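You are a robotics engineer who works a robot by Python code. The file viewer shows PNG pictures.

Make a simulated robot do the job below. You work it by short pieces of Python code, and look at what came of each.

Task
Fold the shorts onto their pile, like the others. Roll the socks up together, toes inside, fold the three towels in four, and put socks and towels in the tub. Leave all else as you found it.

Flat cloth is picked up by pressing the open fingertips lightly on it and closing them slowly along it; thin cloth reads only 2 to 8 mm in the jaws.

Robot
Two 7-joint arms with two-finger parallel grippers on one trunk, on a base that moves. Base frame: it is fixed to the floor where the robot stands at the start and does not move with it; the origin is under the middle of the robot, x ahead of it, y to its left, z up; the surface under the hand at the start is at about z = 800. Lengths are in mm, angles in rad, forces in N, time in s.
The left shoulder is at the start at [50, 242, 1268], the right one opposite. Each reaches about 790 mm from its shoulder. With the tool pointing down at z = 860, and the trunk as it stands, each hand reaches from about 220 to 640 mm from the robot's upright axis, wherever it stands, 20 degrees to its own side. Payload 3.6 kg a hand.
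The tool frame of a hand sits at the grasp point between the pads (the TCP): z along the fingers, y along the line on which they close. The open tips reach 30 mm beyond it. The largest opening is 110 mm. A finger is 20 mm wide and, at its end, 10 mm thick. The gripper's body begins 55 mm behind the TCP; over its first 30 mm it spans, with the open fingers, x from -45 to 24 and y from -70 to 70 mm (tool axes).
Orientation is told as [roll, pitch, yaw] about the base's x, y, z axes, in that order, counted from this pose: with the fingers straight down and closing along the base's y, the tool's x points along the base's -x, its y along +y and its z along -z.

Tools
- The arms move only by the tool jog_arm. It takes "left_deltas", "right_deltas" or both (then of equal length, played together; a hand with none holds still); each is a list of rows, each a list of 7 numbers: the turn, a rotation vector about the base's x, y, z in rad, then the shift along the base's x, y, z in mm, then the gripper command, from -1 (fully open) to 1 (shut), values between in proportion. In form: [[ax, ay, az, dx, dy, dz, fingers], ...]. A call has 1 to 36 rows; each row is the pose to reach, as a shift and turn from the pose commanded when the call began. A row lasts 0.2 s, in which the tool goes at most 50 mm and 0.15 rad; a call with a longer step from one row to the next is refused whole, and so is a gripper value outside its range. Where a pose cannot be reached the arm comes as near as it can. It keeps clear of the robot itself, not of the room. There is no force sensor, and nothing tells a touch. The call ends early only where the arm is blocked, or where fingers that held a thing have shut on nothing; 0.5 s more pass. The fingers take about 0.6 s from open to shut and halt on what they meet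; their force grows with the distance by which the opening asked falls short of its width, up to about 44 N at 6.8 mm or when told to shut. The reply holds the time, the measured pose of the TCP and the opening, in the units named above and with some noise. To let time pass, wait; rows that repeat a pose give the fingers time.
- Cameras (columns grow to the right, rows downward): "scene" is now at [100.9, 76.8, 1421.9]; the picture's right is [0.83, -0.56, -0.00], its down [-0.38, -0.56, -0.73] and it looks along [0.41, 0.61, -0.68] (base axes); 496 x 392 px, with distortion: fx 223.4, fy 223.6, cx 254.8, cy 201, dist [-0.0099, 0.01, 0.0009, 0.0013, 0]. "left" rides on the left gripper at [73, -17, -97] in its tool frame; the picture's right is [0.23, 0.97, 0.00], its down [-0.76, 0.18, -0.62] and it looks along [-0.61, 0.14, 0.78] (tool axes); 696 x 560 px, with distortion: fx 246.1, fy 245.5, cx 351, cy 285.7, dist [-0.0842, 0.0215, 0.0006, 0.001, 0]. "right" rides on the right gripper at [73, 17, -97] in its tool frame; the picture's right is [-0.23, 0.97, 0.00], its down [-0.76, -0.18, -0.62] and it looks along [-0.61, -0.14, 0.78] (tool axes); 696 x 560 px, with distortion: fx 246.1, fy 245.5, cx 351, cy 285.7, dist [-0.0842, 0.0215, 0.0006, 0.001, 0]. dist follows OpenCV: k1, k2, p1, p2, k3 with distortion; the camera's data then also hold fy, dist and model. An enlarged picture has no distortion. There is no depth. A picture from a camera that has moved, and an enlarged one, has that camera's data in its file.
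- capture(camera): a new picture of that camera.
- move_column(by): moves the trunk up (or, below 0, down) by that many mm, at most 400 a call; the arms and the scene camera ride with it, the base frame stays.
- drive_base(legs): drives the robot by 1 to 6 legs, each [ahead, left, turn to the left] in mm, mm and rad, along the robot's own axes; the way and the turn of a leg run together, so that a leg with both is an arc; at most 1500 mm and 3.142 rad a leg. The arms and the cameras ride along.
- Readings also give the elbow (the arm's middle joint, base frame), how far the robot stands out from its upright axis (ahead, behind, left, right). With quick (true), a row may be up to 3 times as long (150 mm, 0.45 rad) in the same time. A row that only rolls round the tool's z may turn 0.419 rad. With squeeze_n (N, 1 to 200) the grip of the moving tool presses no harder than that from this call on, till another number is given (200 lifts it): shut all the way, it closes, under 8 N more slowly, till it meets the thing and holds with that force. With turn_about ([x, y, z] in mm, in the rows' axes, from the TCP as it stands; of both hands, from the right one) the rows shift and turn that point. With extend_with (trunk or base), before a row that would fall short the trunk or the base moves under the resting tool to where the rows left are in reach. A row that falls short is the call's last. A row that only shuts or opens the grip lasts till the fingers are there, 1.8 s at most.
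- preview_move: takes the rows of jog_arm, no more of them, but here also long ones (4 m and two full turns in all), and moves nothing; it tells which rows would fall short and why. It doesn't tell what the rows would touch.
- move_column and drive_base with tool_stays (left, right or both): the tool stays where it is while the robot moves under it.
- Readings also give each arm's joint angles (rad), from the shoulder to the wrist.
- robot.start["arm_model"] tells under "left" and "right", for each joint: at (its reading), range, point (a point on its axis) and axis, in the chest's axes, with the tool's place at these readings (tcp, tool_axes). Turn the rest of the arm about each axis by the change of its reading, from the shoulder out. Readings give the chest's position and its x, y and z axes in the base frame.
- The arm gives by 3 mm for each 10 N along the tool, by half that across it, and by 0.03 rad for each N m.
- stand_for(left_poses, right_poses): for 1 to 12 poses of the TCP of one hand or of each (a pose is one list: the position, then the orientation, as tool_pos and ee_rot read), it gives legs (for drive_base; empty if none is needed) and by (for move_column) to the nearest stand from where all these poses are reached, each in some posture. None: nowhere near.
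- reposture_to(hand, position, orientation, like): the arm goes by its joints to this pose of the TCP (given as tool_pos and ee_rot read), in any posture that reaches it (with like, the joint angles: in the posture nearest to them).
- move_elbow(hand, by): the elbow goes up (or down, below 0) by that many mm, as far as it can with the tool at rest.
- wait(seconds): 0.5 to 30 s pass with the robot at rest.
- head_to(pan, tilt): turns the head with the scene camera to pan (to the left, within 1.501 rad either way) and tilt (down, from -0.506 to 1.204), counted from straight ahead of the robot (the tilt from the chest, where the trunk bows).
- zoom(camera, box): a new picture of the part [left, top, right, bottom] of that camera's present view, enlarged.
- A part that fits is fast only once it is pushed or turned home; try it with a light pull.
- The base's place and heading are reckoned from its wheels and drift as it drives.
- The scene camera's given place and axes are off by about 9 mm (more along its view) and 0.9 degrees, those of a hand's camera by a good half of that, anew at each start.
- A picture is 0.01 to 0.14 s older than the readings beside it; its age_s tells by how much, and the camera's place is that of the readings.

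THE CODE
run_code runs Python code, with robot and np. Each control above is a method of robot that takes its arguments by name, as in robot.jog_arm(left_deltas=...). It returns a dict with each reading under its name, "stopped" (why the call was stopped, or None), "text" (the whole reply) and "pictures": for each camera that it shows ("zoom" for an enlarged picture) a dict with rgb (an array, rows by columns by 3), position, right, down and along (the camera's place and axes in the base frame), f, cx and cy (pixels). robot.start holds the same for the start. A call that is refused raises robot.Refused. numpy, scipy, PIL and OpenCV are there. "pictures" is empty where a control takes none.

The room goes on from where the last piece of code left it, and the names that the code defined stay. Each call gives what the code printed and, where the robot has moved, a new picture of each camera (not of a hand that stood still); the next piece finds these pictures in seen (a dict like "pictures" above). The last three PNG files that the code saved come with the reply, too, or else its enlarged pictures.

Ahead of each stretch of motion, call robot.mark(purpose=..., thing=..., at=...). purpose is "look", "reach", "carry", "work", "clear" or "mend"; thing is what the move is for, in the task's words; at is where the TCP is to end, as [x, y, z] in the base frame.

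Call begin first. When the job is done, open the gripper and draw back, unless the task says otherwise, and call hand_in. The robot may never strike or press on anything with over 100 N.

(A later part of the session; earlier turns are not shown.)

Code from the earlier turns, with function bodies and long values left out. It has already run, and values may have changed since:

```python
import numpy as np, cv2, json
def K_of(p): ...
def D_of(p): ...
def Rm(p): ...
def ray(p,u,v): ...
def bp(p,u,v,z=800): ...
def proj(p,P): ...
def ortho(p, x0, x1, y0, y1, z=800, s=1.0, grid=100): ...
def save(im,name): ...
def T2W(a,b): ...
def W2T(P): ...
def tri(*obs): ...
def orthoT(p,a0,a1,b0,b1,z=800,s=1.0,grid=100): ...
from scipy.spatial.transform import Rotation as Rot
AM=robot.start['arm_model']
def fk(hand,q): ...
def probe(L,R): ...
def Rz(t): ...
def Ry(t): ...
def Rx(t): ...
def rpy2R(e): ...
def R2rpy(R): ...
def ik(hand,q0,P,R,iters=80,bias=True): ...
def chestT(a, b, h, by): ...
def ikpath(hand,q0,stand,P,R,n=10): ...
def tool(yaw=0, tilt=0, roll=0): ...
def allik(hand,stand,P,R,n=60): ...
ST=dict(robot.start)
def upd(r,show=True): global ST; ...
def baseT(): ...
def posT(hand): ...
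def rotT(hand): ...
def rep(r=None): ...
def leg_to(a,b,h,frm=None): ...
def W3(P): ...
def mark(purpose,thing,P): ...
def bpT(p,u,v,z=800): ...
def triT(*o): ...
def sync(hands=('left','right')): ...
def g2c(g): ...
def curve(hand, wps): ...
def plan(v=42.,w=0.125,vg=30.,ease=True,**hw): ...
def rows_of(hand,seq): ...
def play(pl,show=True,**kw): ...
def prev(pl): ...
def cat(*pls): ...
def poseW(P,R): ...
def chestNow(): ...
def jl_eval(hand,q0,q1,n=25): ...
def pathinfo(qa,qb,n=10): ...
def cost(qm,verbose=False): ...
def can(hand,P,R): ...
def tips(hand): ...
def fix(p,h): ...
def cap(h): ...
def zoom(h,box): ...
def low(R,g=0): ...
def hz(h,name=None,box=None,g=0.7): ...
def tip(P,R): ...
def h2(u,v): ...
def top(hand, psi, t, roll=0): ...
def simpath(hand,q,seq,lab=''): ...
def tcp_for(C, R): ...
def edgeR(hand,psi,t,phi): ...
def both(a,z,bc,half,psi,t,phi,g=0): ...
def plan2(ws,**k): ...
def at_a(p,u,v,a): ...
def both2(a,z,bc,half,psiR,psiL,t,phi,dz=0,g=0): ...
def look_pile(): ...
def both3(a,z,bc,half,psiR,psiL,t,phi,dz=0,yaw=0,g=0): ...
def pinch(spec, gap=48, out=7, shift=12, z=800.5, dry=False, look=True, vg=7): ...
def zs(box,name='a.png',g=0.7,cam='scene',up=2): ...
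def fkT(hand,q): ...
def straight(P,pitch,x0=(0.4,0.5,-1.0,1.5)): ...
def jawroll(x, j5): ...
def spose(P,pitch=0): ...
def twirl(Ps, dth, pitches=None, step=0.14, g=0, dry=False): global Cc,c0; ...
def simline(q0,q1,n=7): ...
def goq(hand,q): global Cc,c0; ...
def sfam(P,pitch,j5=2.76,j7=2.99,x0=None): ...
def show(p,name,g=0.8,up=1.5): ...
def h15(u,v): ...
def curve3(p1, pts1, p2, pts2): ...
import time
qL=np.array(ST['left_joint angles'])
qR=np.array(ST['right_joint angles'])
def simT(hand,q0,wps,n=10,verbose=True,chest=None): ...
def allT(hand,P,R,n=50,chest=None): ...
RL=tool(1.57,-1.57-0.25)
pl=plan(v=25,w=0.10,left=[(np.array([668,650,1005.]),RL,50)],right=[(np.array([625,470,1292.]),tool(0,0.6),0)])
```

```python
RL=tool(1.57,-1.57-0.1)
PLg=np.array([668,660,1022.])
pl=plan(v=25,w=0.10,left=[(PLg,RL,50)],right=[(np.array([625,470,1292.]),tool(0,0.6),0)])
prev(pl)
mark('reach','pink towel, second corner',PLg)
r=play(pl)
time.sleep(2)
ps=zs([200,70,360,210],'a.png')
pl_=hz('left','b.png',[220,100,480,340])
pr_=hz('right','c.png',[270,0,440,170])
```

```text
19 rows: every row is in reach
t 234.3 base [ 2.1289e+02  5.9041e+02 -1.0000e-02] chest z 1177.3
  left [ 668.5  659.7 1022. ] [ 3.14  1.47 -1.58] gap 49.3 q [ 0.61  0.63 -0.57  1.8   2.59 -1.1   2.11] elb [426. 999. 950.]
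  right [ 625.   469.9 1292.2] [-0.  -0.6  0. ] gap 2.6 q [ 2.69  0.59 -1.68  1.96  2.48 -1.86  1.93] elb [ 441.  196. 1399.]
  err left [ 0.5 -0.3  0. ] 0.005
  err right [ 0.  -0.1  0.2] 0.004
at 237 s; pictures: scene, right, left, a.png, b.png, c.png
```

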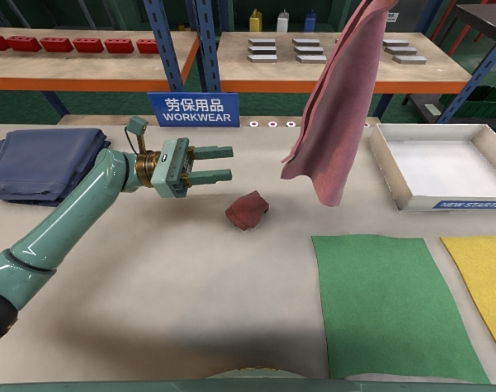

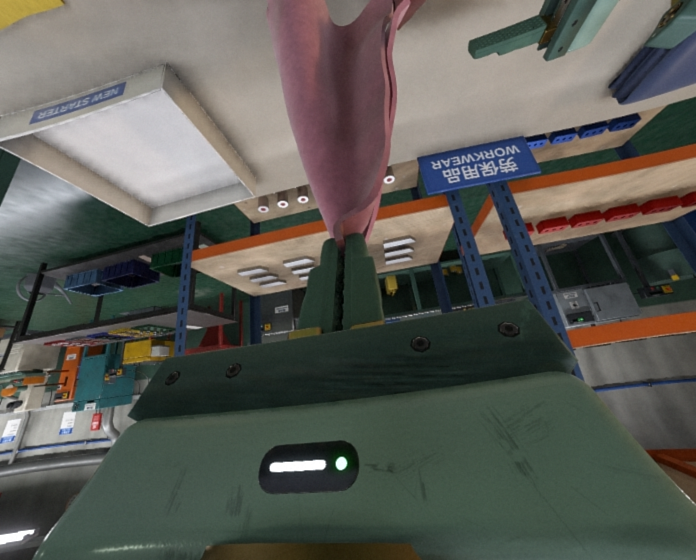

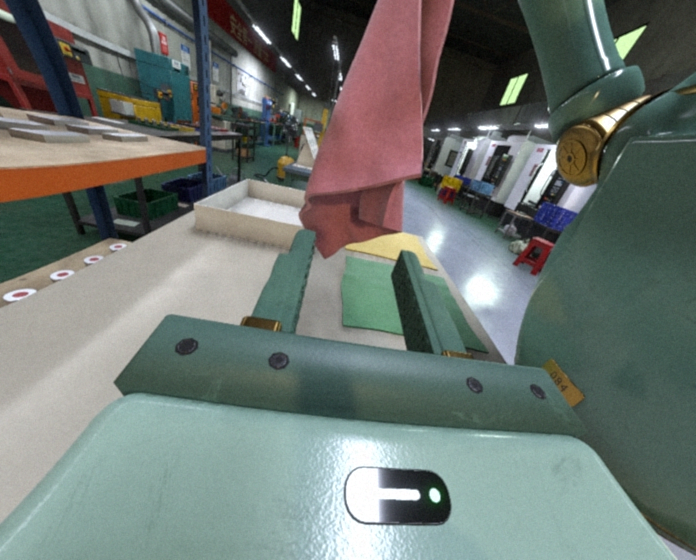

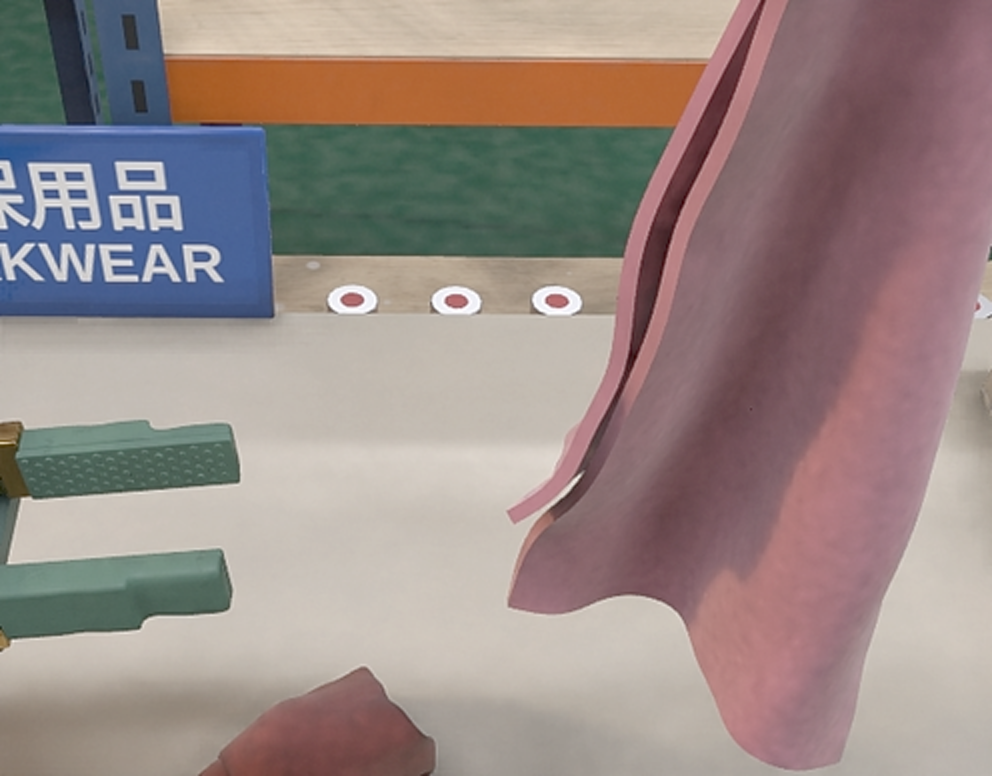

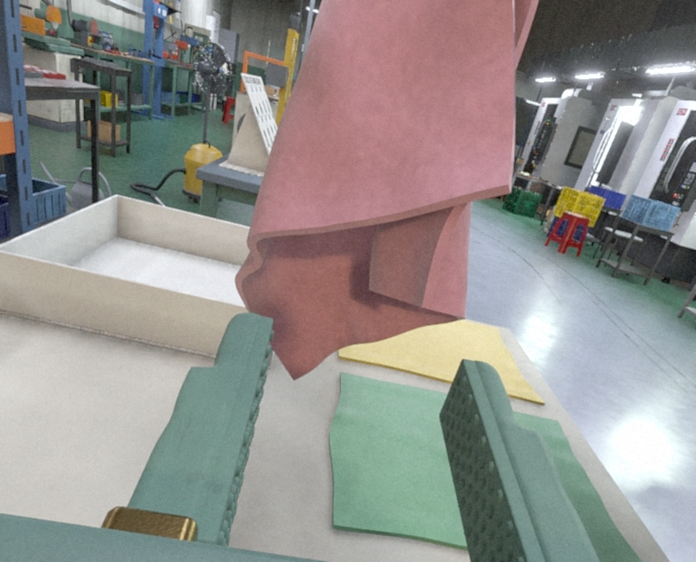

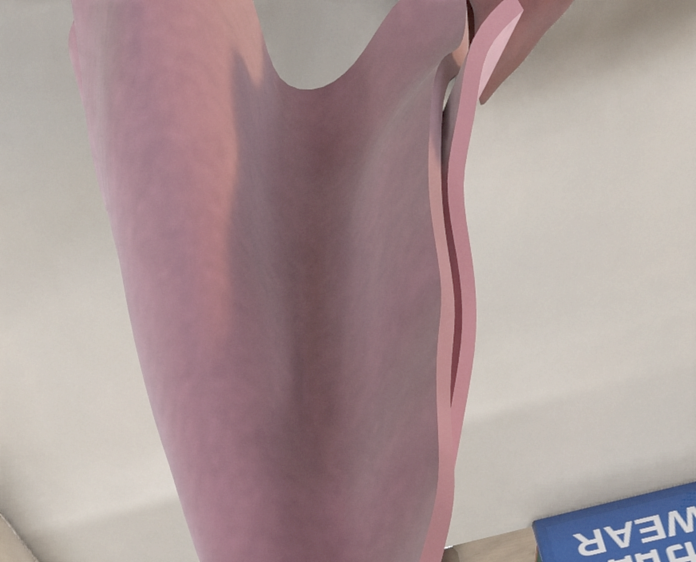

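```python
print('K2',triT((ps,*h2(511,606)),(pl_,421,307)))
print('K1',triT((ps,*h2(512,517)),(pl_,508,190)))
print('fingers',triT((ps,*h2(238,455)),(pl_,258,318)),triT((ps,*h2(228,580)),(pl_,475,363)))
ims=[]
for i in range(6):
    p=cap('left'); ims.append(p['rgb'][130:300,280:460]); time.sleep(0.15)
save(cv2.resize(np.vstack([np.hstack(ims[:3]),np.hstack(ims[3:])]),None,fx=2,fy=2),'c.png')
ps=zs([240,120,360,220],'a.png')
pl_=hz('left','b.png',[290,140,460,280])
```

```text
K2 (array([ 632.6,  535.6, 1014.9]), array([1.9, 1.9]))
K1 (array([ 616.6,  542.6, 1068.3]), array([0.5, 0.5]))
fingers (array([ 693.1,  624.1, 1027.5]), array([4.3, 4.3])) (array([ 632.7,  623.7, 1028.9]), array([2.8, 2.8]))
at 237 s; pictures: c.png, a.png, b.png
```

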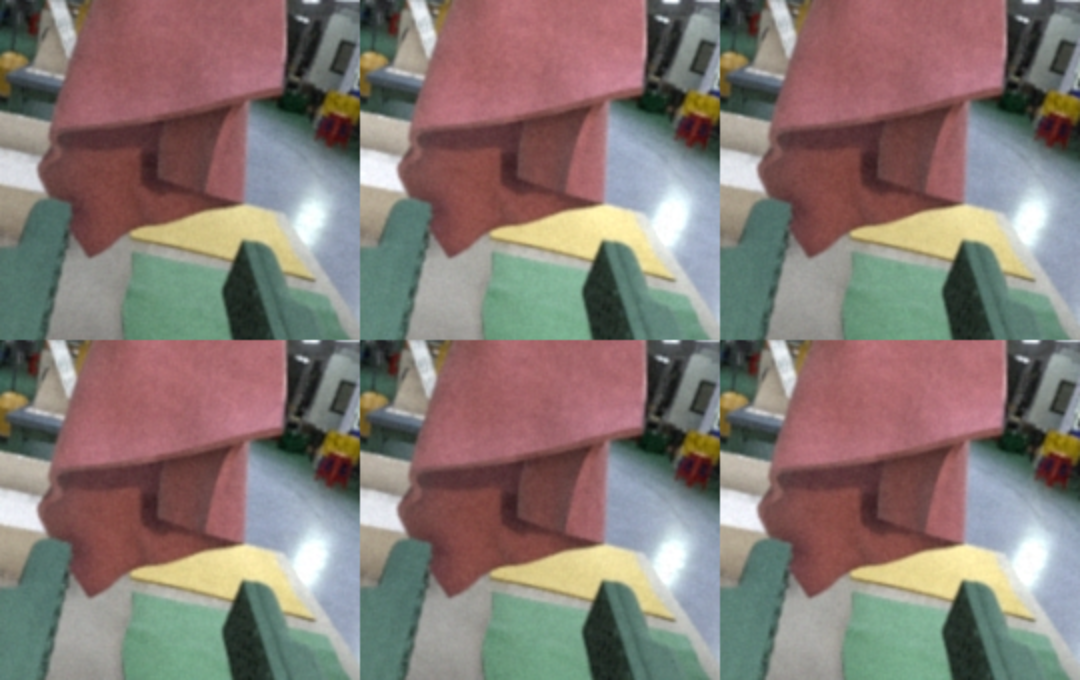

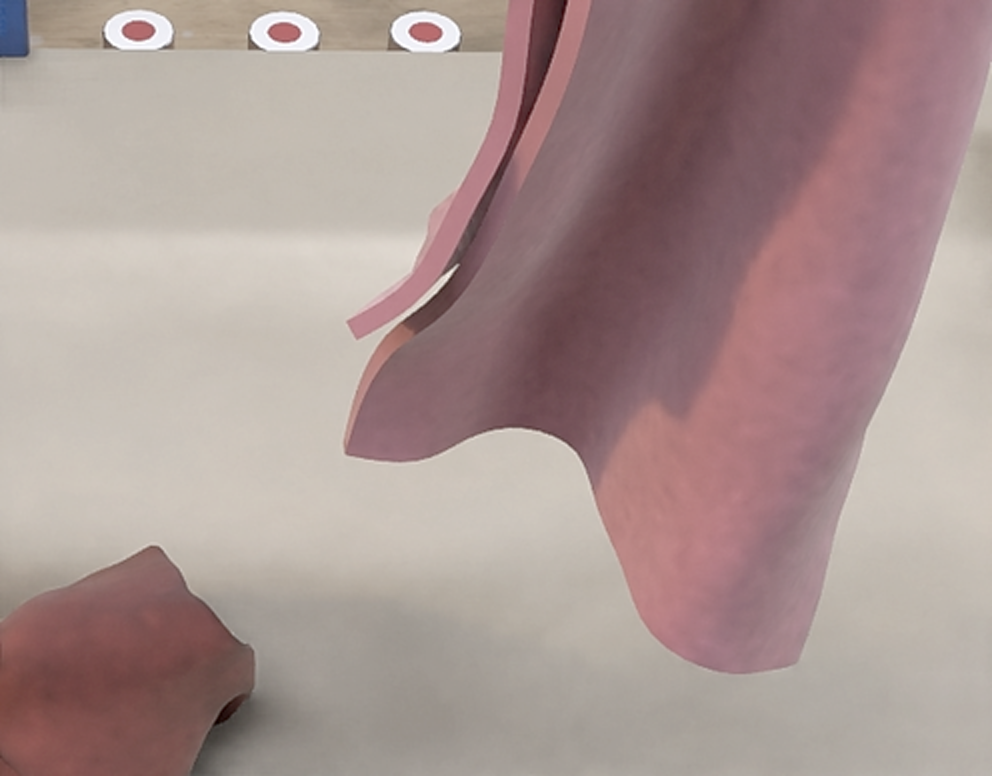

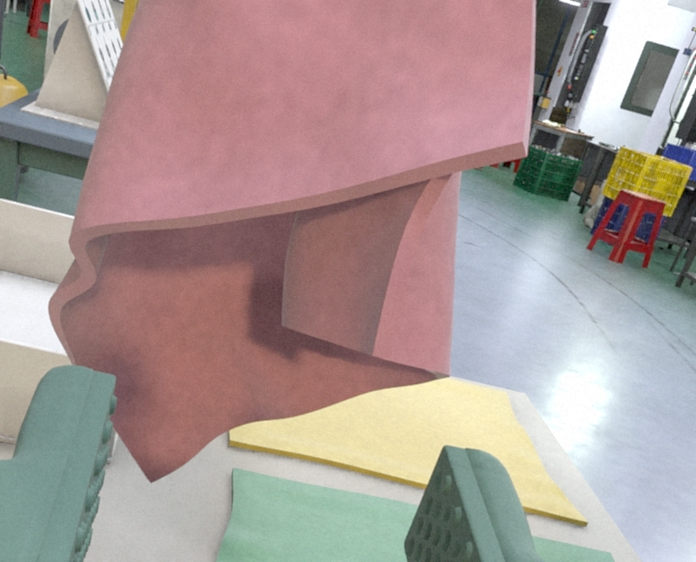

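```python
ims=[]
for i in range(6):
    upd(robot.wait(seconds=0.5 if i else 2.0)); p=cap('left'); ims.append(p['rgb'][130:300,280:460]); print(ST['time_s'])
save(cv2.resize(np.vstack([np.hstack(ims[:3]),np.hstack(ims[3:])]),None,fx=2,fy=2),'c.png')
ps=zs([240,120,360,220],'a.png')
pl_=hz('left','b.png',[290,140,460,280])
```

```text
t 238.9 base [ 2.1289e+02  5.9041e+02 -1.0000e-02] chest z 1177.3
  left [ 668.5  659.7 1022. ] [ 3.13  1.47 -1.59] gap 49.3 q [ 0.61  0.63 -0.57  1.8   2.59 -1.1   2.11] elb [426. 999. 950.]
  right [ 624.9  469.6 1292.5] [-0.  -0.6  0. ] gap 2.6 q [ 2.69  0.59 -1.68  1.96  2.48 -1.86  1.93] elb [ 441.  196. 1399.]
238.9
t 239.4 base [ 2.1289e+02  5.9041e+02 -1.0000e-02] chest z 1177.3
  left [ 668.5  659.7 1022. ] [ 3.13  1.47 -1.59] gap 49.3 q [ 0.61  0.63 -0.57  1.8   2.59 -1.1   2.11] elb [426. 999. 950.]
  right [ 624.9  469.6 1292.5] [-0.  -0.6  0. ] gap 2.6 q [ 2.69  0.59 -1.68  1.96  2.48 -1.86  1.93] elb [ 441.  196. 1399.]
239.4
t 240.0 base [ 2.1289e+02  5.9041e+02 -1.0000e-02] chest z 1177.3
  left [ 668.5  659.7 1022. ] [ 3.13  1.47 -1.59] gap 49.3 q [ 0.61  0.63 -0.57  1.8   2.59 -1.1   2.11] elb [426. 999. 950.]
  right [ 624.9  469.6 1292.5] [-0.  -0.6  0. ] gap 2.6 q [ 2.69  0.59 -1.68  1.96  2.48 -1.86  1.93] elb [ 441.  196. 1399.]
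240.0
t 240.7 base [ 2.1289e+02  5.9041e+02 -1.0000e-02] chest z 1177.3
  left [ 668.5  659.7 1021.9] [ 3.13  1.47 -1.59] gap 49.3 q [ 0.61  0.63 -0.57  1.8   2.59 -1.1   2.11] elb [426. 999. 950.]
  right [ 625.   469.7 1292.5] [-0.  -0.6  0. ] gap 2.6 q [ 2.69  0.59 -1.68  1.96  2.48 -1.86  1.93] elb [ 441.  196. 1399.]
240.7
t 241.2 base [ 2.1289e+02  5.9041e+02 -1.0000e-02] chest z 1177.3
  left [ 668.5  659.7 1022. ] [ 3.13  1.47 -1.59] gap 49.3 q [ 0.61  0.63 -0.57  1.8   2.59 -1.1   2.11] elb [426. 999. 950.]
  right [ 624.9  469.6 1292.5] [-0.  -0.6  0. ] gap 2.6 q [ 2.69  0.59 -1.68  1.96  2.48 -1.86  1.93] elb [ 441.  196. 1399.]
241.2
t 241.8 base [ 2.1289e+02  5.9041e+02 -1.0000e-02] chest z 1177.3
  left [ 668.5  659.7 1022. ] [ 3.13  1.47 -1.59] gap 49.3 q [ 0.61  0.63 -0.57  1.8   2.59 -1.1   2.11] elb [426. 999. 950.]
  right [ 625.   469.7 1292.5] [-0.  -0.6  0. ] gap 2.6 q [ 2.69  0.59 -1.68  1.96  2.48 -1.86  1.93] elb [ 441.  196. 1399.]
241.8
at 242 s; pictures: scene, c.png, a.png, b.png
```

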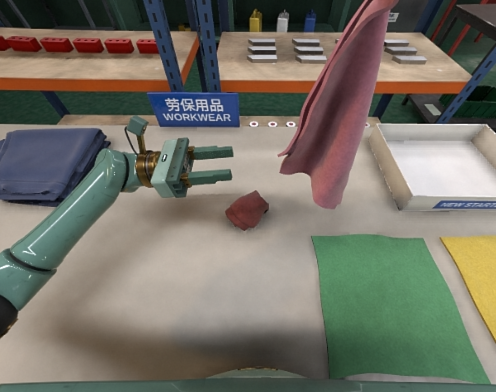

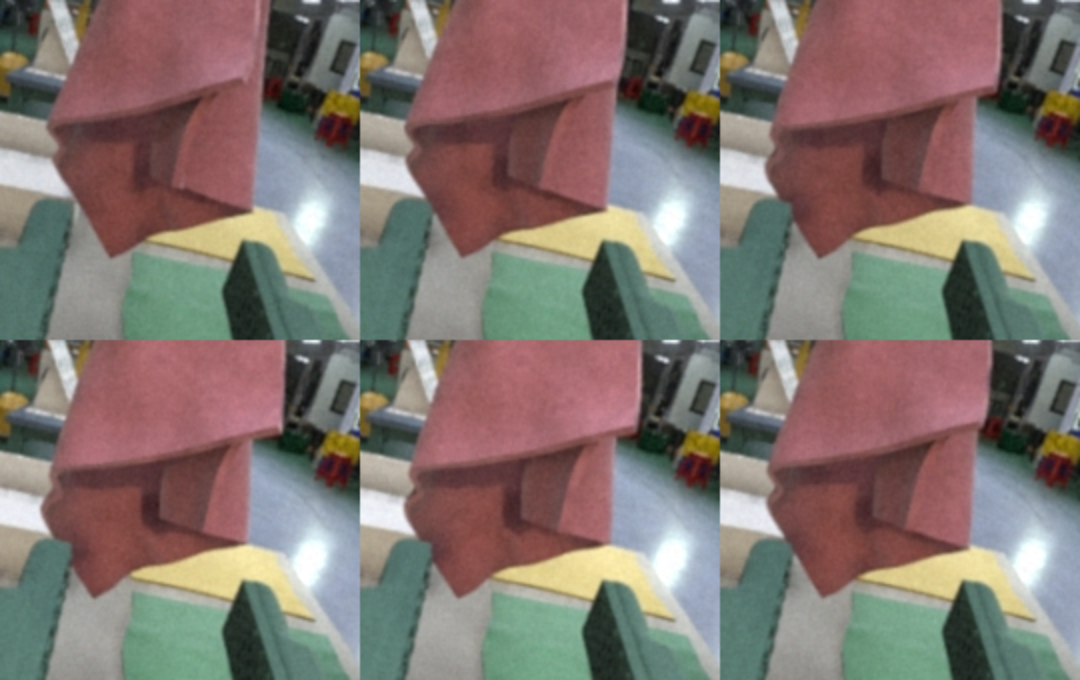

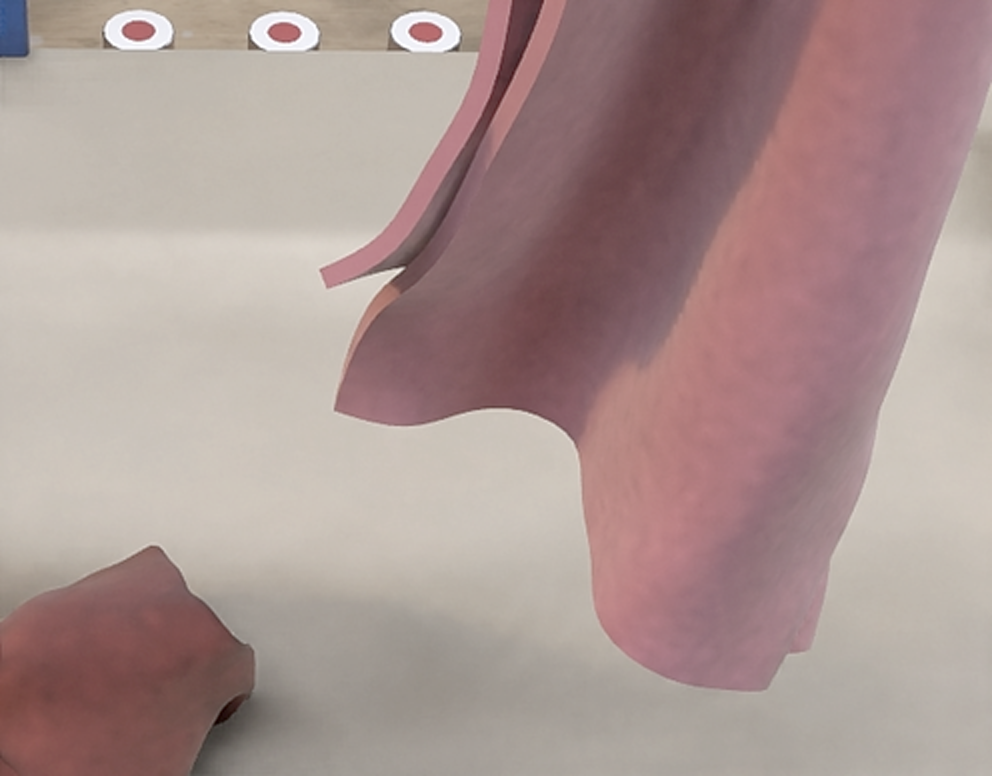

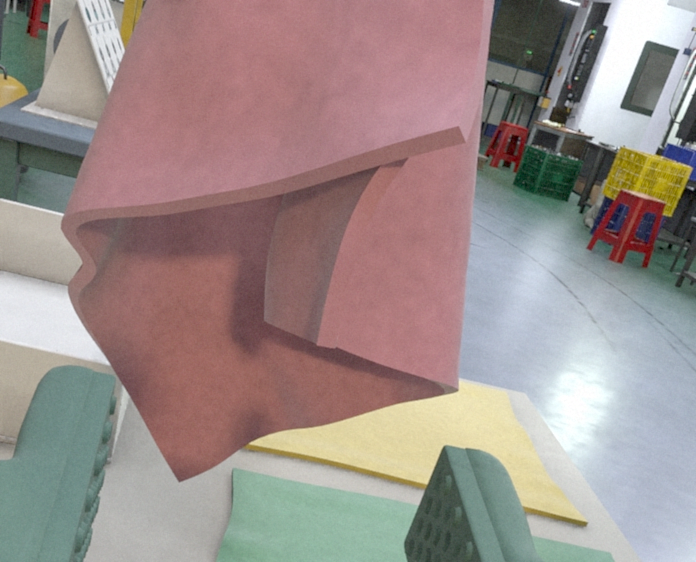

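```python
print('K2',triT((ps,*h2(336,410)),(pl_,318,345)))
RL=tool(1.57+0.18,-1.57-0.1)
PLg=np.array([648,537,1025.])
pl=plan(v=22,w=0.08,left=[(np.array([638,600,1021.]),RL,50),(PLg,RL,50)])
prev(pl)
mark('reach','pink towel, second corner',PLg)
r=play(pl)
ps=zs([240,120,360,220],'a.png')
pl_=hz('left','b.png',[240,140,500,380])
```

```text
K2 (array([ 647.3,  540.3, 1015.8]), array([2., 2.]))
8 rows: every row is in reach
t 244.2 base [ 2.1289e+02  5.9041e+02 -1.0000e-02] chest z 1177.3
  left [ 647.9  536.1 1025.4] [ 3.11  1.47 -1.43] gap 49.3 q [ 0.67  0.46 -0.85  1.96  1.92 -0.51  2.3 ] elb [449. 947. 933.]
  right [ 624.9  469.7 1292.5] [-0.  -0.6  0. ] gap 2.6 q [ 2.69  0.59 -1.68  1.96  2.48 -1.86  1.93] elb [ 441.  196. 1399.]
  err left [-0.1 -0.9  0.4] 0.004
at 245 s; pictures: scene, left, a.png, b.png
```

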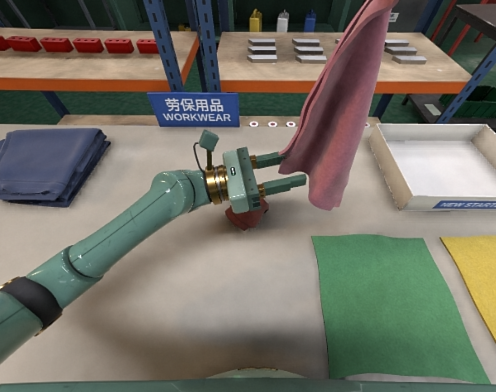

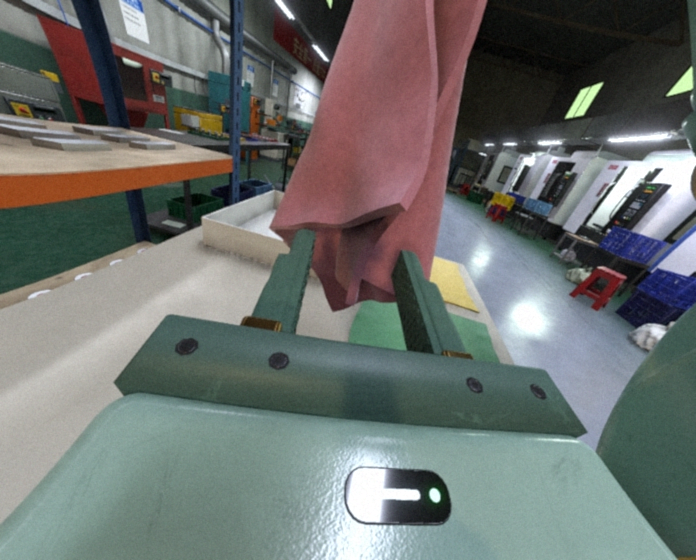

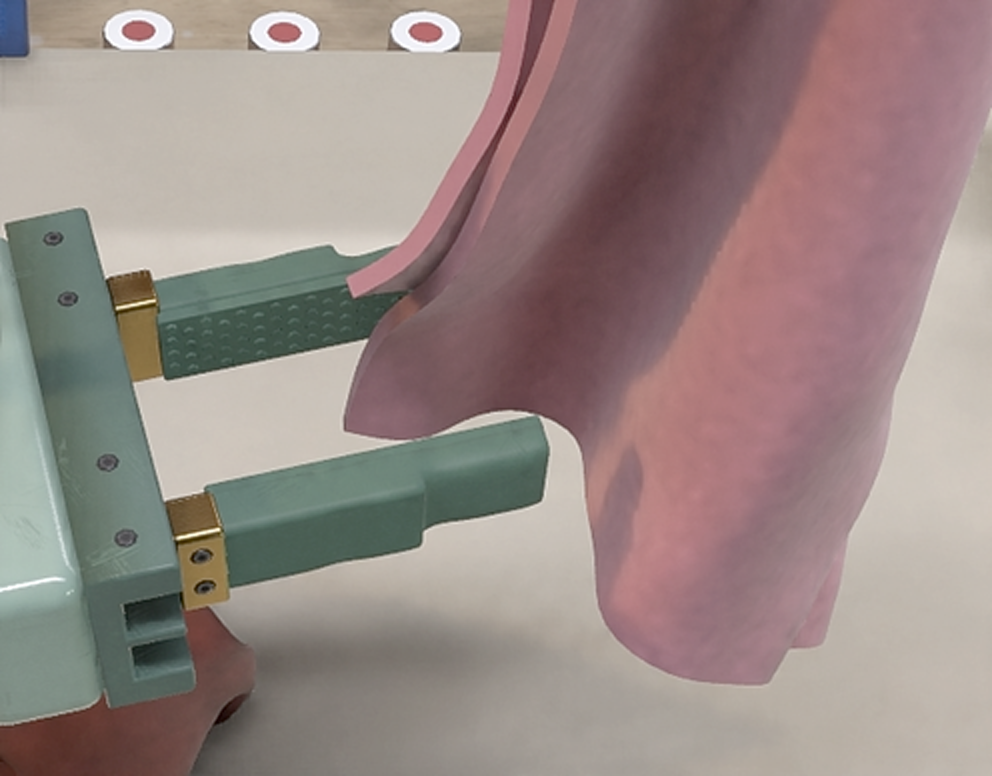

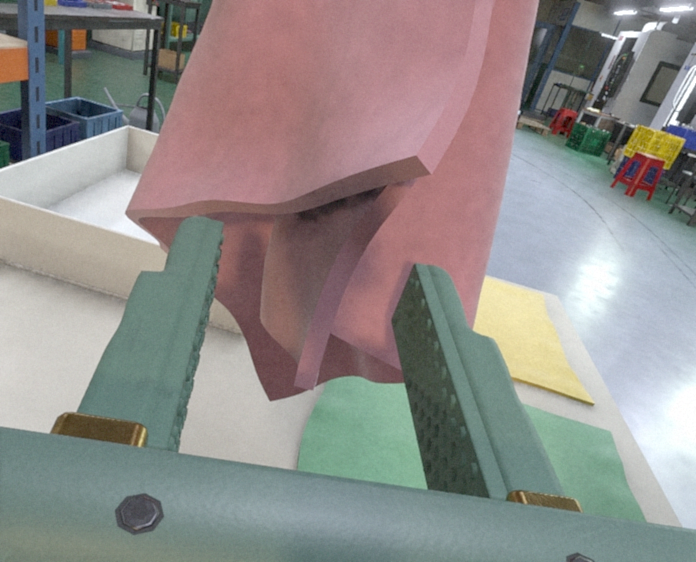

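```python
pl=plan(vg=14,left=[(PLg,RL,0)])
mark('reach','pink towel, second corner',PLg)
r=play(pl)
qL=np.array(ST['left_joint angles']); qR=np.array(ST['right_joint angles'])
wl=[(np.array([625,625,1075.]),tool(1.62,-1.15),0),(np.array([580,725,1160.]),tool(1.5,-0.5),0)]
wr=[(np.array([605,478,1220.]),tool(-0.65,0.0),0),(np.array([580,490,1160.]),tool(-1.4,-0.55),0)]
simT('left',qL,[w[:2] for w in wl]); simT('right',qR,[w[:2] for w in wr])
pl=plan(v=20,w=0.1,left=wl,right=wr); prev(pl)
ps=zs([240,120,360,220],'a.png')
pl_=hz('left','b.png',[240,140,500,380])
```

```text
t 246.8 base [ 2.1289e+02  5.9041e+02 -1.0000e-02] chest z 1177.3
  left [ 648.3  536.5 1025. ] [-3.12  1.47 -1.37] gap 3.2 q [ 0.67  0.46 -0.85  1.96  1.92 -0.52  2.29] elb [448. 948. 932.]
  right [ 624.9  469.6 1292.5] [-0.  -0.6  0. ] gap 2.6 q [ 2.69  0.59 -1.68  1.96  2.48 -1.86  1.93] elb [ 441.  196. 1399.]
  err left [ 0.3 -0.5  0. ] 0.002
left [ 625.  625. 1075.] q [ 1.36  0.91 -1.22  2.17  2.07 -0.76  2.85] err 0.3 elb [ 493. 1056. 1108.] wr [ 617.  798. 1152.]
left [ 580.  725. 1160.] q [ 2.6   0.93 -2.05  2.16  2.76 -1.3   2.89] err 0.3 elb [ 434. 1062. 1325.] wr [ 586.  816. 1327.]
right [ 605.  478. 1220.] q [ 2.47  0.52 -1.72  1.8   2.82 -2.03  2.58] err 39.8 elb [ 493.  213. 1365.] wr [ 604.  477. 1408.]
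right [ 580.  490. 1160.] q [ 2.39  0.83 -1.84  2.1   2.74 -1.29  2.88] err 2.2 elb [ 468.  133. 1311.] wr [ 597.  392. 1322.]
19 rows: right hand would fall short: row 8, 9, 10, 11, 12, 13 (row 8: joint 5 at its end (1 is at the shoulder); short by 4.0 mm and 0.052 rad; another posture of the arm reaches the last pose; with extend_with the robot looks for a place from which the rows are in reach)
at 248 s; pictures: scene, left, a.png, b.png
```

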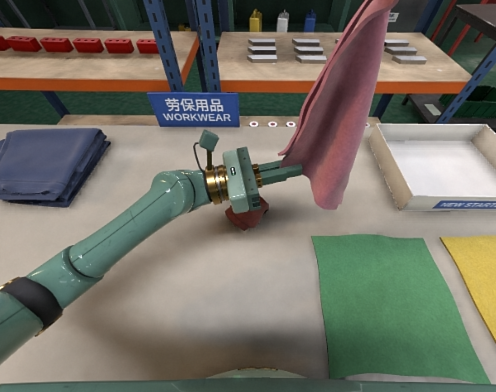

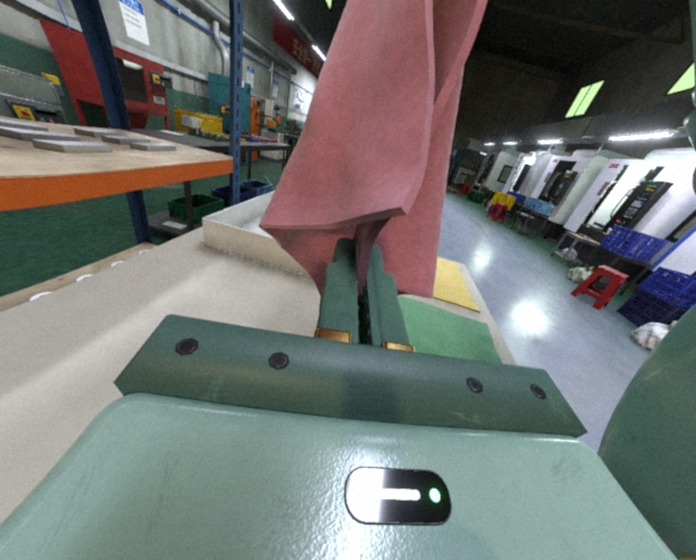

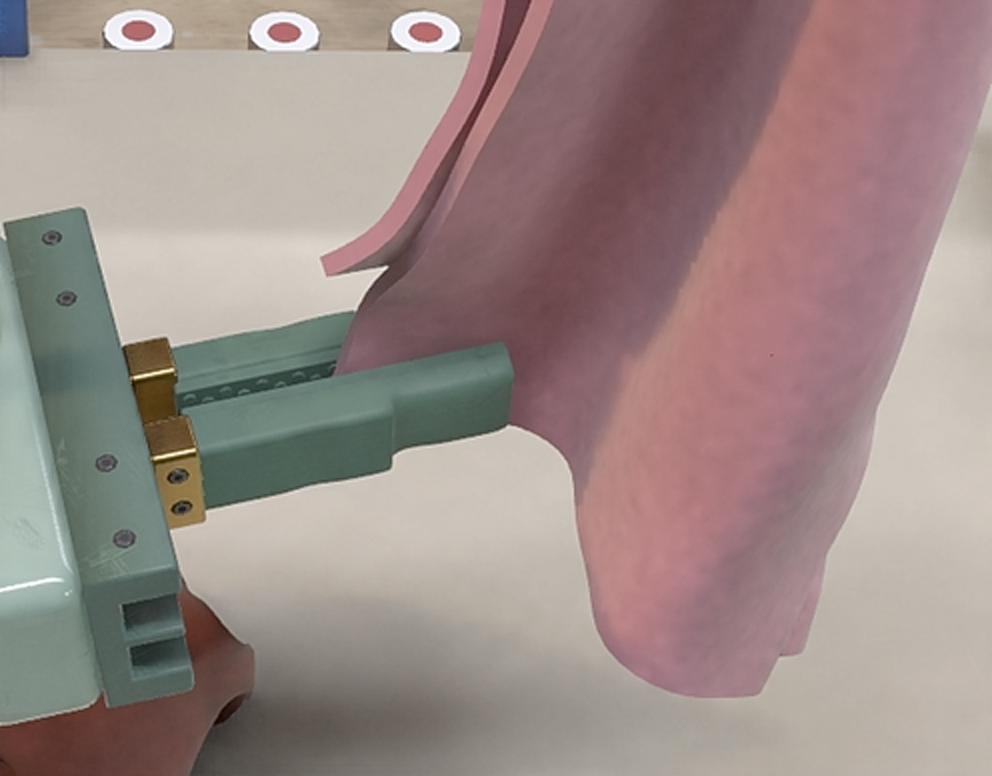

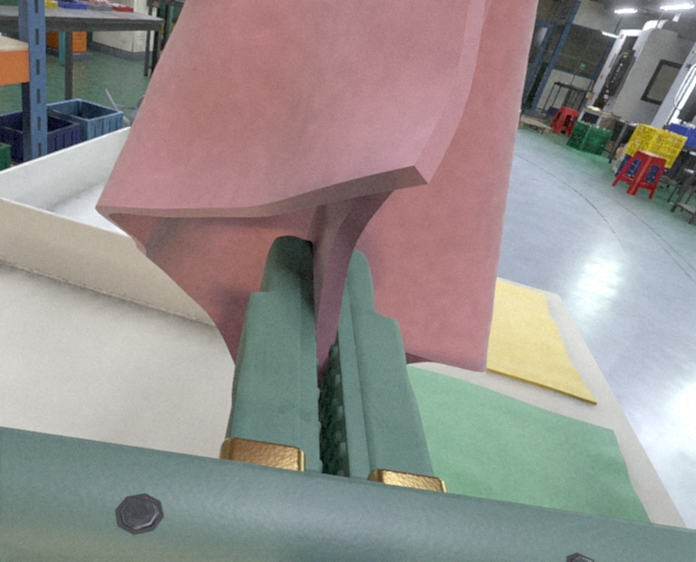

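```python
def lean(yaw,head,ang):
    ax=np.array([np.sin(head),-np.cos(head),0.])
    return Rot.from_rotvec(ax*ang).as_matrix()@tool(yaw,0)
print(np.round(lean(0,0,0.6)-tool(0,0.6),3).max())
wl=[(np.array([625,625,1075.]),tool(1.62,-1.15),0),(np.array([585,725,1160.]),lean(1.5,-1.4,0.55),0)]
wr=[(np.array([608,478,1222.]),lean(-0.7,0.7,0.5),0),(np.array([585,490,1160.]),lean(-1.42,1.4,0.6),0)]
simT('left',qL,[w[:2] for w in wl]); simT('right',qR,[w[:2] for w in wr])
pl=plan(v=20,w=0.1,left=wl,right=wr); o=prev(pl)
```

```text
0.0
left [ 625.  625. 1075.] q [ 1.36  0.91 -1.22  2.17  2.07 -0.76  2.85] err 0.3 elb [ 493. 1056. 1108.] wr [ 617.  798. 1152.]
left [ 585.  725. 1160.] q [ 2.65  0.97 -2.08  2.23  2.61 -1.16  2.88] err 0.4 elb [ 420. 1072. 1322.] wr [ 568.  823. 1322.]
right [ 608.  478. 1222.] q [ 2.48  0.78 -1.63  2.13  2.41 -1.53  2.54] err 0.1 elb [ 459.  146. 1339.] wr [ 538.  419. 1389.]
right [ 585.  490. 1160.] q [ 2.53  0.87 -1.96  2.22  2.53 -1.05  2.86] err 0.2 elb [ 442.  123. 1326.] wr [ 567.  384. 1317.]
19 rows: every row is in reach
at 248 s; pictures: scene
```

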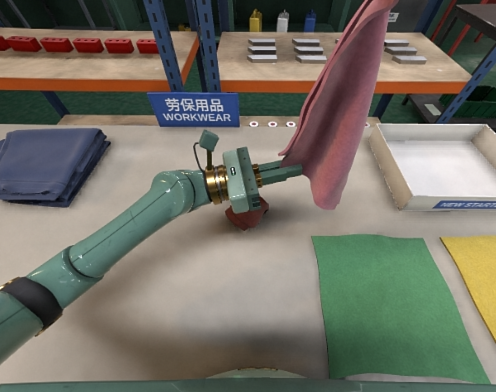

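```python
mark('work','pink towel: spread it',wl[-1][0])
r=play(pl)
time.sleep(1.5)
ps=zs([130,0,390,220],'a.png')
```

```text
t 252.2 base [ 2.1299e+02  5.9038e+02 -1.0000e-02] chest z 1176.1
  left [ 585.5  724.4 1160. ] [-0.14  0.53  1.46] gap 3.2 q [ 2.47  1.01 -1.86  2.23  2.57 -1.28  3.01] elb [ 436. 1079. 1294.]
  right [ 585.2  490.2 1160.8] [ 0.21  0.57 -1.36] gap 2.6 q [ 2.49  0.88 -1.91  2.22  2.52 -1.09  2.9 ] elb [ 446.  121. 1318.]
  err left [ 0.5 -0.6  0. ] 0.002
  err right [0.2 0.2 0.8] 0.003
at 254 s; pictures: scene, right, left, a.png
```

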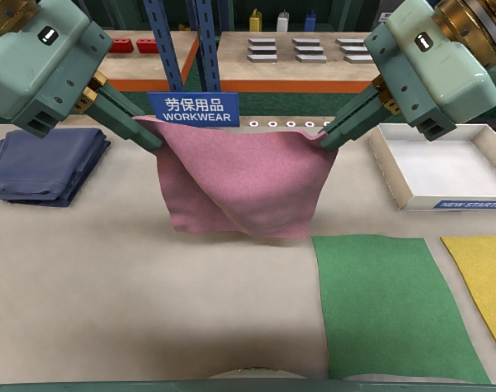

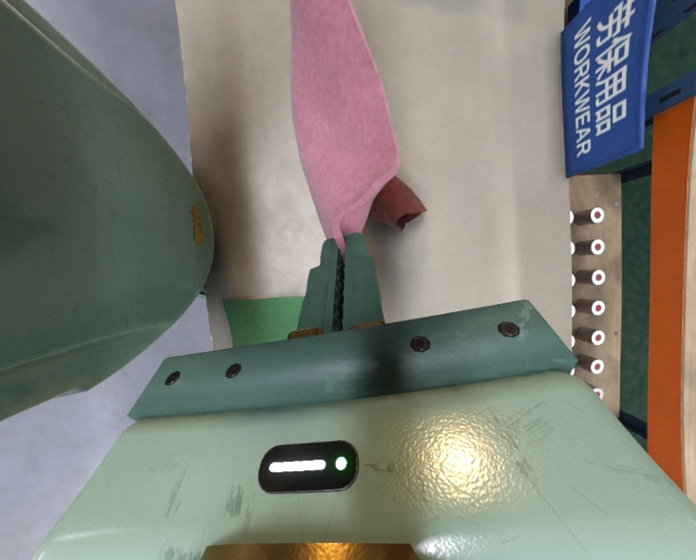

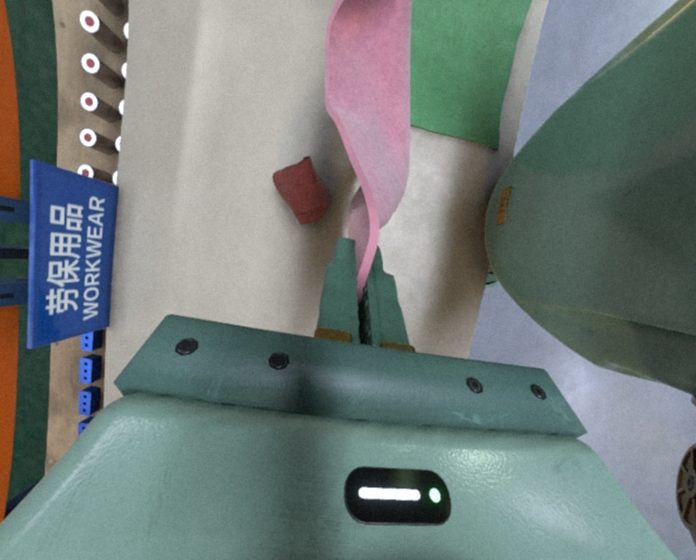

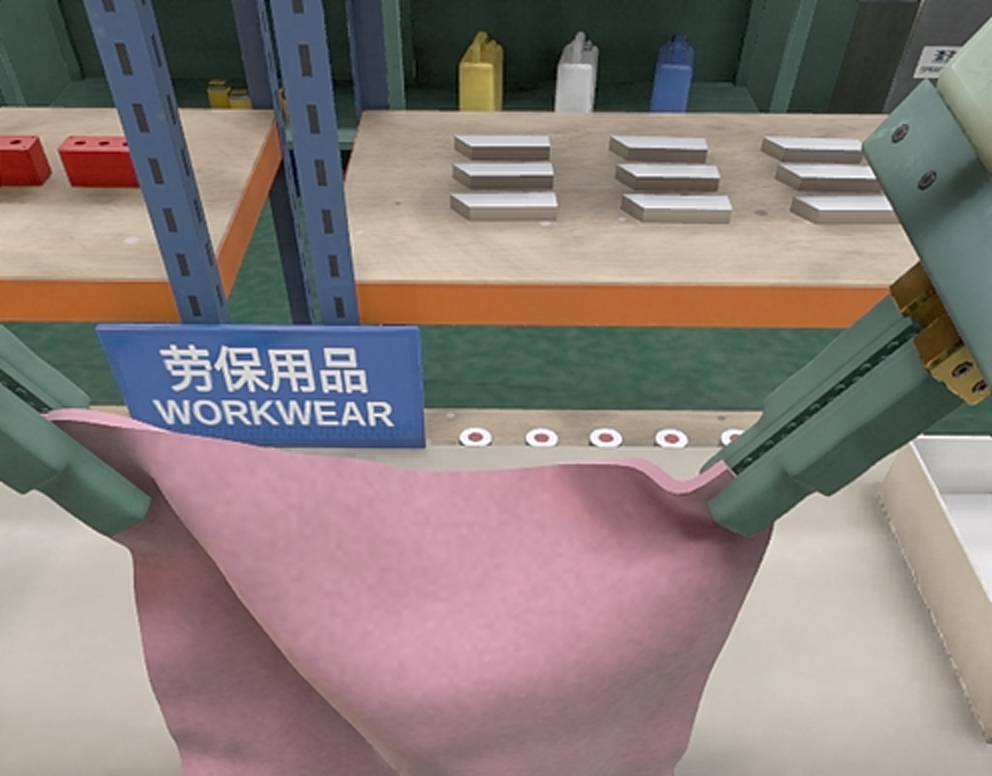

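```python
lg=leg_to(75,605,0); print(lg)
mark('carry','pink towel',[447,620,1160])
upd(robot.drive_base(legs=[lg])); sync()
qL=np.array(ST['left_joint angles']); qR=np.array(ST['right_joint angles'])
def Rpk(hand,tl,fw,dy=0.):
    # jaws close along a; tl = lean inward, fw = lean forward
    base=tool(1.57+dy,-tl) if hand=='left' else tool(-1.57+dy,-tl)
    return Rot.from_rotvec([0,-fw,0]).as_matrix()@base
print(np.round(Rpk('left',0.2,0.3),2))
for h,q,b,tl,dy in (('left',qL,738,0.2,-0.1),('right',qR,490,0.6,0.1)):
    simT(h,q,[(np.array([440,b,1085.]),Rpk(h,tl,0,dy)),(np.array([620,b,940.]),Rpk(h,tl,0,dy)),(np.array([520,b,900.]),Rpk(h,tl,0.4,dy)),(np.array([445,b,840.]),Rpk(h,tl,0.7,dy))])
```

```text
[-138.06734371730332, 13.857705714711395, 0.010999999999999954]
t 255.9 base [ 69.64 604.42   0.  ] chest z 1176.1
  left [ 442.6  742.7 1160. ] [-0.14  0.53  1.47] gap 3.2 q [ 2.46  1.01 -1.86  2.23  2.57 -1.28  3.01] elb [ 290. 1096. 1293.]
  right [ 444.3  507.9 1160.3] [ 0.21  0.56 -1.35] gap 2.6 q [ 2.49  0.88 -1.91  2.22  2.53 -1.09  2.89] elb [ 308.  139. 1318.]
[[-0.06 -0.96  0.29]
 [-0.98  0.   -0.2 ]
 [ 0.19 -0.3  -0.94]]
left [ 440.  738. 1085.] q [ 2.7   0.62 -2.33  2.21  2.6  -1.12  2.86] err 0.2 elb [ 313. 1009. 1381.] wr [ 444.  776. 1271.]
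left [620. 738. 940.] q [ 1.99  0.46 -2.14  1.46  2.38 -1.21  2.59] err 0.1 elb [ 430.  962. 1233.] wr [ 624.  776. 1126.]
left [520. 738. 900.] q [ 0.39 -0.03 -0.23  2.18  1.26 -2.66  2.87] err 40.7 elb [245. 831. 877.] wr [ 451.  776. 1073.]
left [445. 738. 840.] q [-0.08  0.25 -0.43  2.4   0.48 -1.66  2.42] err 0.3 elb [ 99. 910. 870.] wr [328. 776. 985.]
right [ 440.  490. 1085.] q [ 2.38  0.91 -2.07  2.24  2.52 -1.    2.76] err 0.2 elb [ 319.  130. 1290.] wr [ 451.  383. 1242.]
right [620. 490. 940.] q [ 1.73  0.61 -1.83  1.42  2.48 -1.16  2.35] err 0.1 elb [ 414.  205. 1167.] wr [ 631.  383. 1097.]
right [520. 490. 900.] q [ 1.56  0.91 -1.81  2.1   1.37 -0.75  2.84] err 0.3 elb [ 351.  132. 1131.] wr [ 469.  383. 1049.]
right [445. 490. 840.] q [ 0.45  0.92 -1.    2.32  0.66 -0.95  2.77] err 0.3 elb [217. 128. 979.] wr [352. 383. 967.]
at 256 s; pictures: scene, right, left
```

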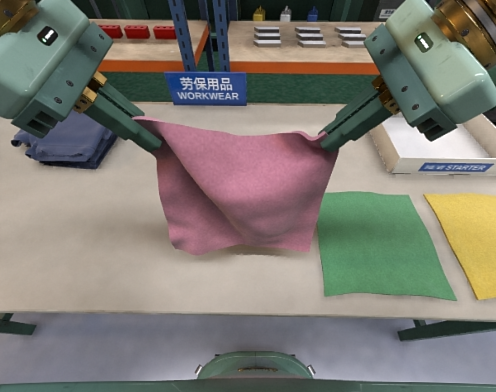

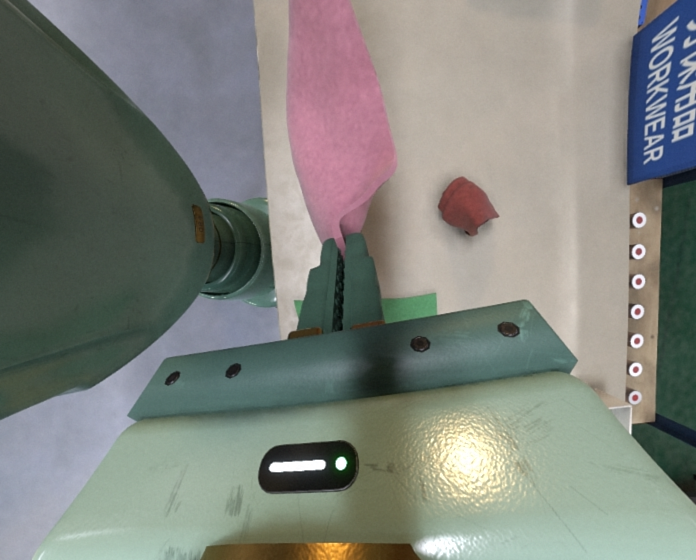

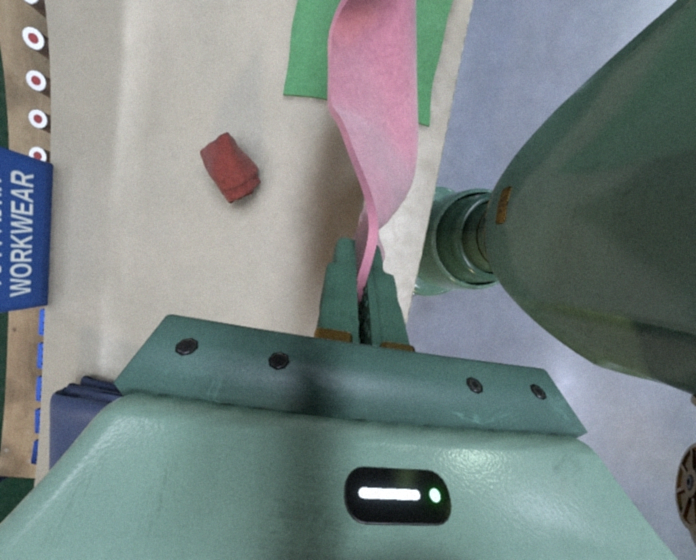

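```python
def Rpk(hand,tl,fw,dy=0.):
    base=Rz(dy)@(tool(1.57,-tl) if hand=='left' else tool(-1.57,-tl))
    return Rot.from_rotvec([0,-fw,0]).as_matrix()@base
for tl in (0.25,0.5):
  for dy in (0,-0.3):
    for fw in (0.2,0.4,0.6):
        o=simT('left',qL,[(np.array([450,755,1085.]),Rpk('left',tl,0,dy)),(np.array([620,755,940.]),Rpk('left',tl,0,dy)),(np.array([540,755,905.]),Rpk('left',tl,fw/2,dy)),(np.array([465,755,840.]),Rpk('left',tl,fw,dy))],verbose=False)
        print(tl,dy,fw,np.round([x[1] for x in o],1),np.round(o[-2][0],2),np.round(o[-1][0],2))
for dy in (0,0.3):
    for fw in (0.2,0.4,0.6):
        o=simT('right',qR,[(np.array([450,490,1085.]),Rpk('right',.6,0,dy)),(np.array([620,490,940.]),Rpk('right',.6,0,dy)),(np.array([540,490,905.]),Rpk('right',.6,fw/2,dy)),(np.array([465,490,840.]),Rpk('right',.6,fw,dy))],verbose=False)
        print(dy,fw,np.round([x[1] for x in o],1),np.round(o[-2][0],2),np.round(o[-1][0],2))
```

```text
0.25 0 0.2 [ 0.2  0.2  0.3 40.5] [ 2.11  0.61 -2.37  1.94  1.92 -0.78  2.91] [ 0.19 -0.12 -0.08  2.2   1.3  -2.72  2.87]
0.25 0 0.4 [ 0.2  0.2 14.9 28.9] [ 2.23  0.52 -2.53  2.    1.75 -0.56  2.96] [ 0.08  0.04 -0.18  2.29  0.98 -2.21  2.58]
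0.25 0 0.6 [ 0.2  0.2 28.1  0.3] [ 0.47 -0.12 -0.06  2.07  1.42 -2.82  2.96] [-0.03  0.13 -0.24  2.35  0.72 -1.8   2.38]
0.25 -0.3 0.2 [0.2 0.1 0.1 0.3] [ 1.78  0.75 -1.91  1.88  1.94 -1.23  2.69] [ 1.25  0.88 -1.56  2.15  1.46 -1.4   2.96]
0.25 -0.3 0.4 [0.2 0.1 0.1 0.4] [ 1.79  0.77 -1.93  1.95  1.78 -1.17  2.76] [ 0.6   0.78 -0.9   2.26  1.21 -1.74  2.88]
0.25 -0.3 0.6 [0.2 0.1 0.3 0.3] [ 1.79  0.8  -1.94  2.02  1.61 -1.13  2.85] [ 0.44  0.77 -0.85  2.33  0.88 -1.63  2.79]
0.5 0 0.2 [0.2 0.1 0.1 0.3] [ 1.75  0.88 -1.93  1.92  1.93 -0.9   2.71] [ 1.06  1.02 -1.41  2.16  1.37 -1.04  2.94]
0.5 0 0.4 [0.2 0.1 0.2 0.3] [ 1.75  0.91 -1.95  1.99  1.74 -0.82  2.78] [ 0.57  0.96 -0.93  2.25  1.12 -1.16  2.87]
0.5 0 0.6 [0.2 0.1 0.2 0.3] [ 1.72  0.94 -1.94  2.05  1.54 -0.78  2.87] [ 0.34  0.93 -0.79  2.3   0.83 -1.07  2.79]
0.5 -0.3 0.2 [0.2 0.1 0.  0.1] [ 1.56  0.85 -1.67  1.81  2.1  -1.21  2.43] [ 1.32  0.97 -1.66  2.08  1.61 -1.02  2.58]
0.5 -0.3 0.4 [0.2 0.1 0.  0.1] [ 1.56  0.88 -1.67  1.88  1.96 -1.13  2.45] [ 1.22  1.02 -1.61  2.19  1.26 -0.96  2.69]
0.5 -0.3 0.6 [0.2 0.1 0.1 0.2] [ 1.55  0.91 -1.68  1.95  1.8  -1.06  2.48] [ 1.03  1.05 -1.49  2.27  0.91 -0.95  2.78]
0 0.2 [0.2 0.1 0.1 0.3] [ 1.7   0.82 -1.9   1.9   1.93 -0.79  2.68] [ 1.05  0.94 -1.42  2.13  1.35 -0.95  2.93]
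0 0.4 [0.2 0.1 0.2 0.3] [ 1.71  0.84 -1.93  1.96  1.74 -0.71  2.75] [ 0.63  0.89 -1.02  2.21  1.1  -1.07  2.85]
0 0.6 [0.2 0.1 0.2 0.4] [ 1.69  0.86 -1.92  2.01  1.52 -0.67  2.85] [ 0.44  0.87 -0.9   2.26  0.82 -0.99  2.78]
0.3 0.2 [0.2 0.1 0.  0.1] [ 1.5   0.77 -1.6   1.76  2.13 -1.18  2.4 ] [ 1.27  0.89 -1.61  2.03  1.65 -0.97  2.54]
0.3 0.4 [0.2 0.1 0.  0.1] [ 1.49  0.81 -1.61  1.83  2.   -1.09  2.41] [ 1.19  0.93 -1.57  2.14  1.31 -0.91  2.64]
0.3 0.6 [0.2 0.1 0.  0.1] [ 1.49  0.83 -1.62  1.9   1.85 -1.02  2.44] [ 1.02  0.96 -1.47  2.22  0.97 -0.91  2.72]
at 256 s; pictures: none, as the robot has not moved
```

```python
RLp=lambda fw:Rpk('left',0.42,fw,-0.12)
RRp=lambda fw:Rpk('right',0.62,fw,0.12)
wl=[(np.array([450,750,1108.]),RLp(0),0)]; wr=[(np.array([450,485,1122.]),RRp(0),0)]
pl=plan(v=14,w=0.06,left=wl,right=wr); o=prev(pl)
mark('work','pink towel: lay it down',wl[-1][0])
r=play(pl)
time.sleep(1.5)
ps=zs([110,100,380,310],'a.png')
```

```text
5 rows: every row is in reach
t 259.9 base [ 69.64 604.42   0.  ] chest z 1176.1
  left [ 449.7  749.9 1108.1] [-0.    0.42  1.45] gap 3.2 q [ 2.36  0.94 -1.92  2.17  2.58 -1.36  2.94] elb [ 318. 1081. 1287.]
  right [ 449.7  484.6 1121.9] [-0.    0.62 -1.45] gap 2.6 q [ 2.36  0.94 -1.94  2.16  2.65 -1.17  2.78] elb [ 315.  126. 1286.]
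  err left [-0.3 -0.1  0.1] 0.004
  err right [-0.3 -0.4 -0.1] 0.003
at 261 s; pictures: scene, right, left, a.png
```

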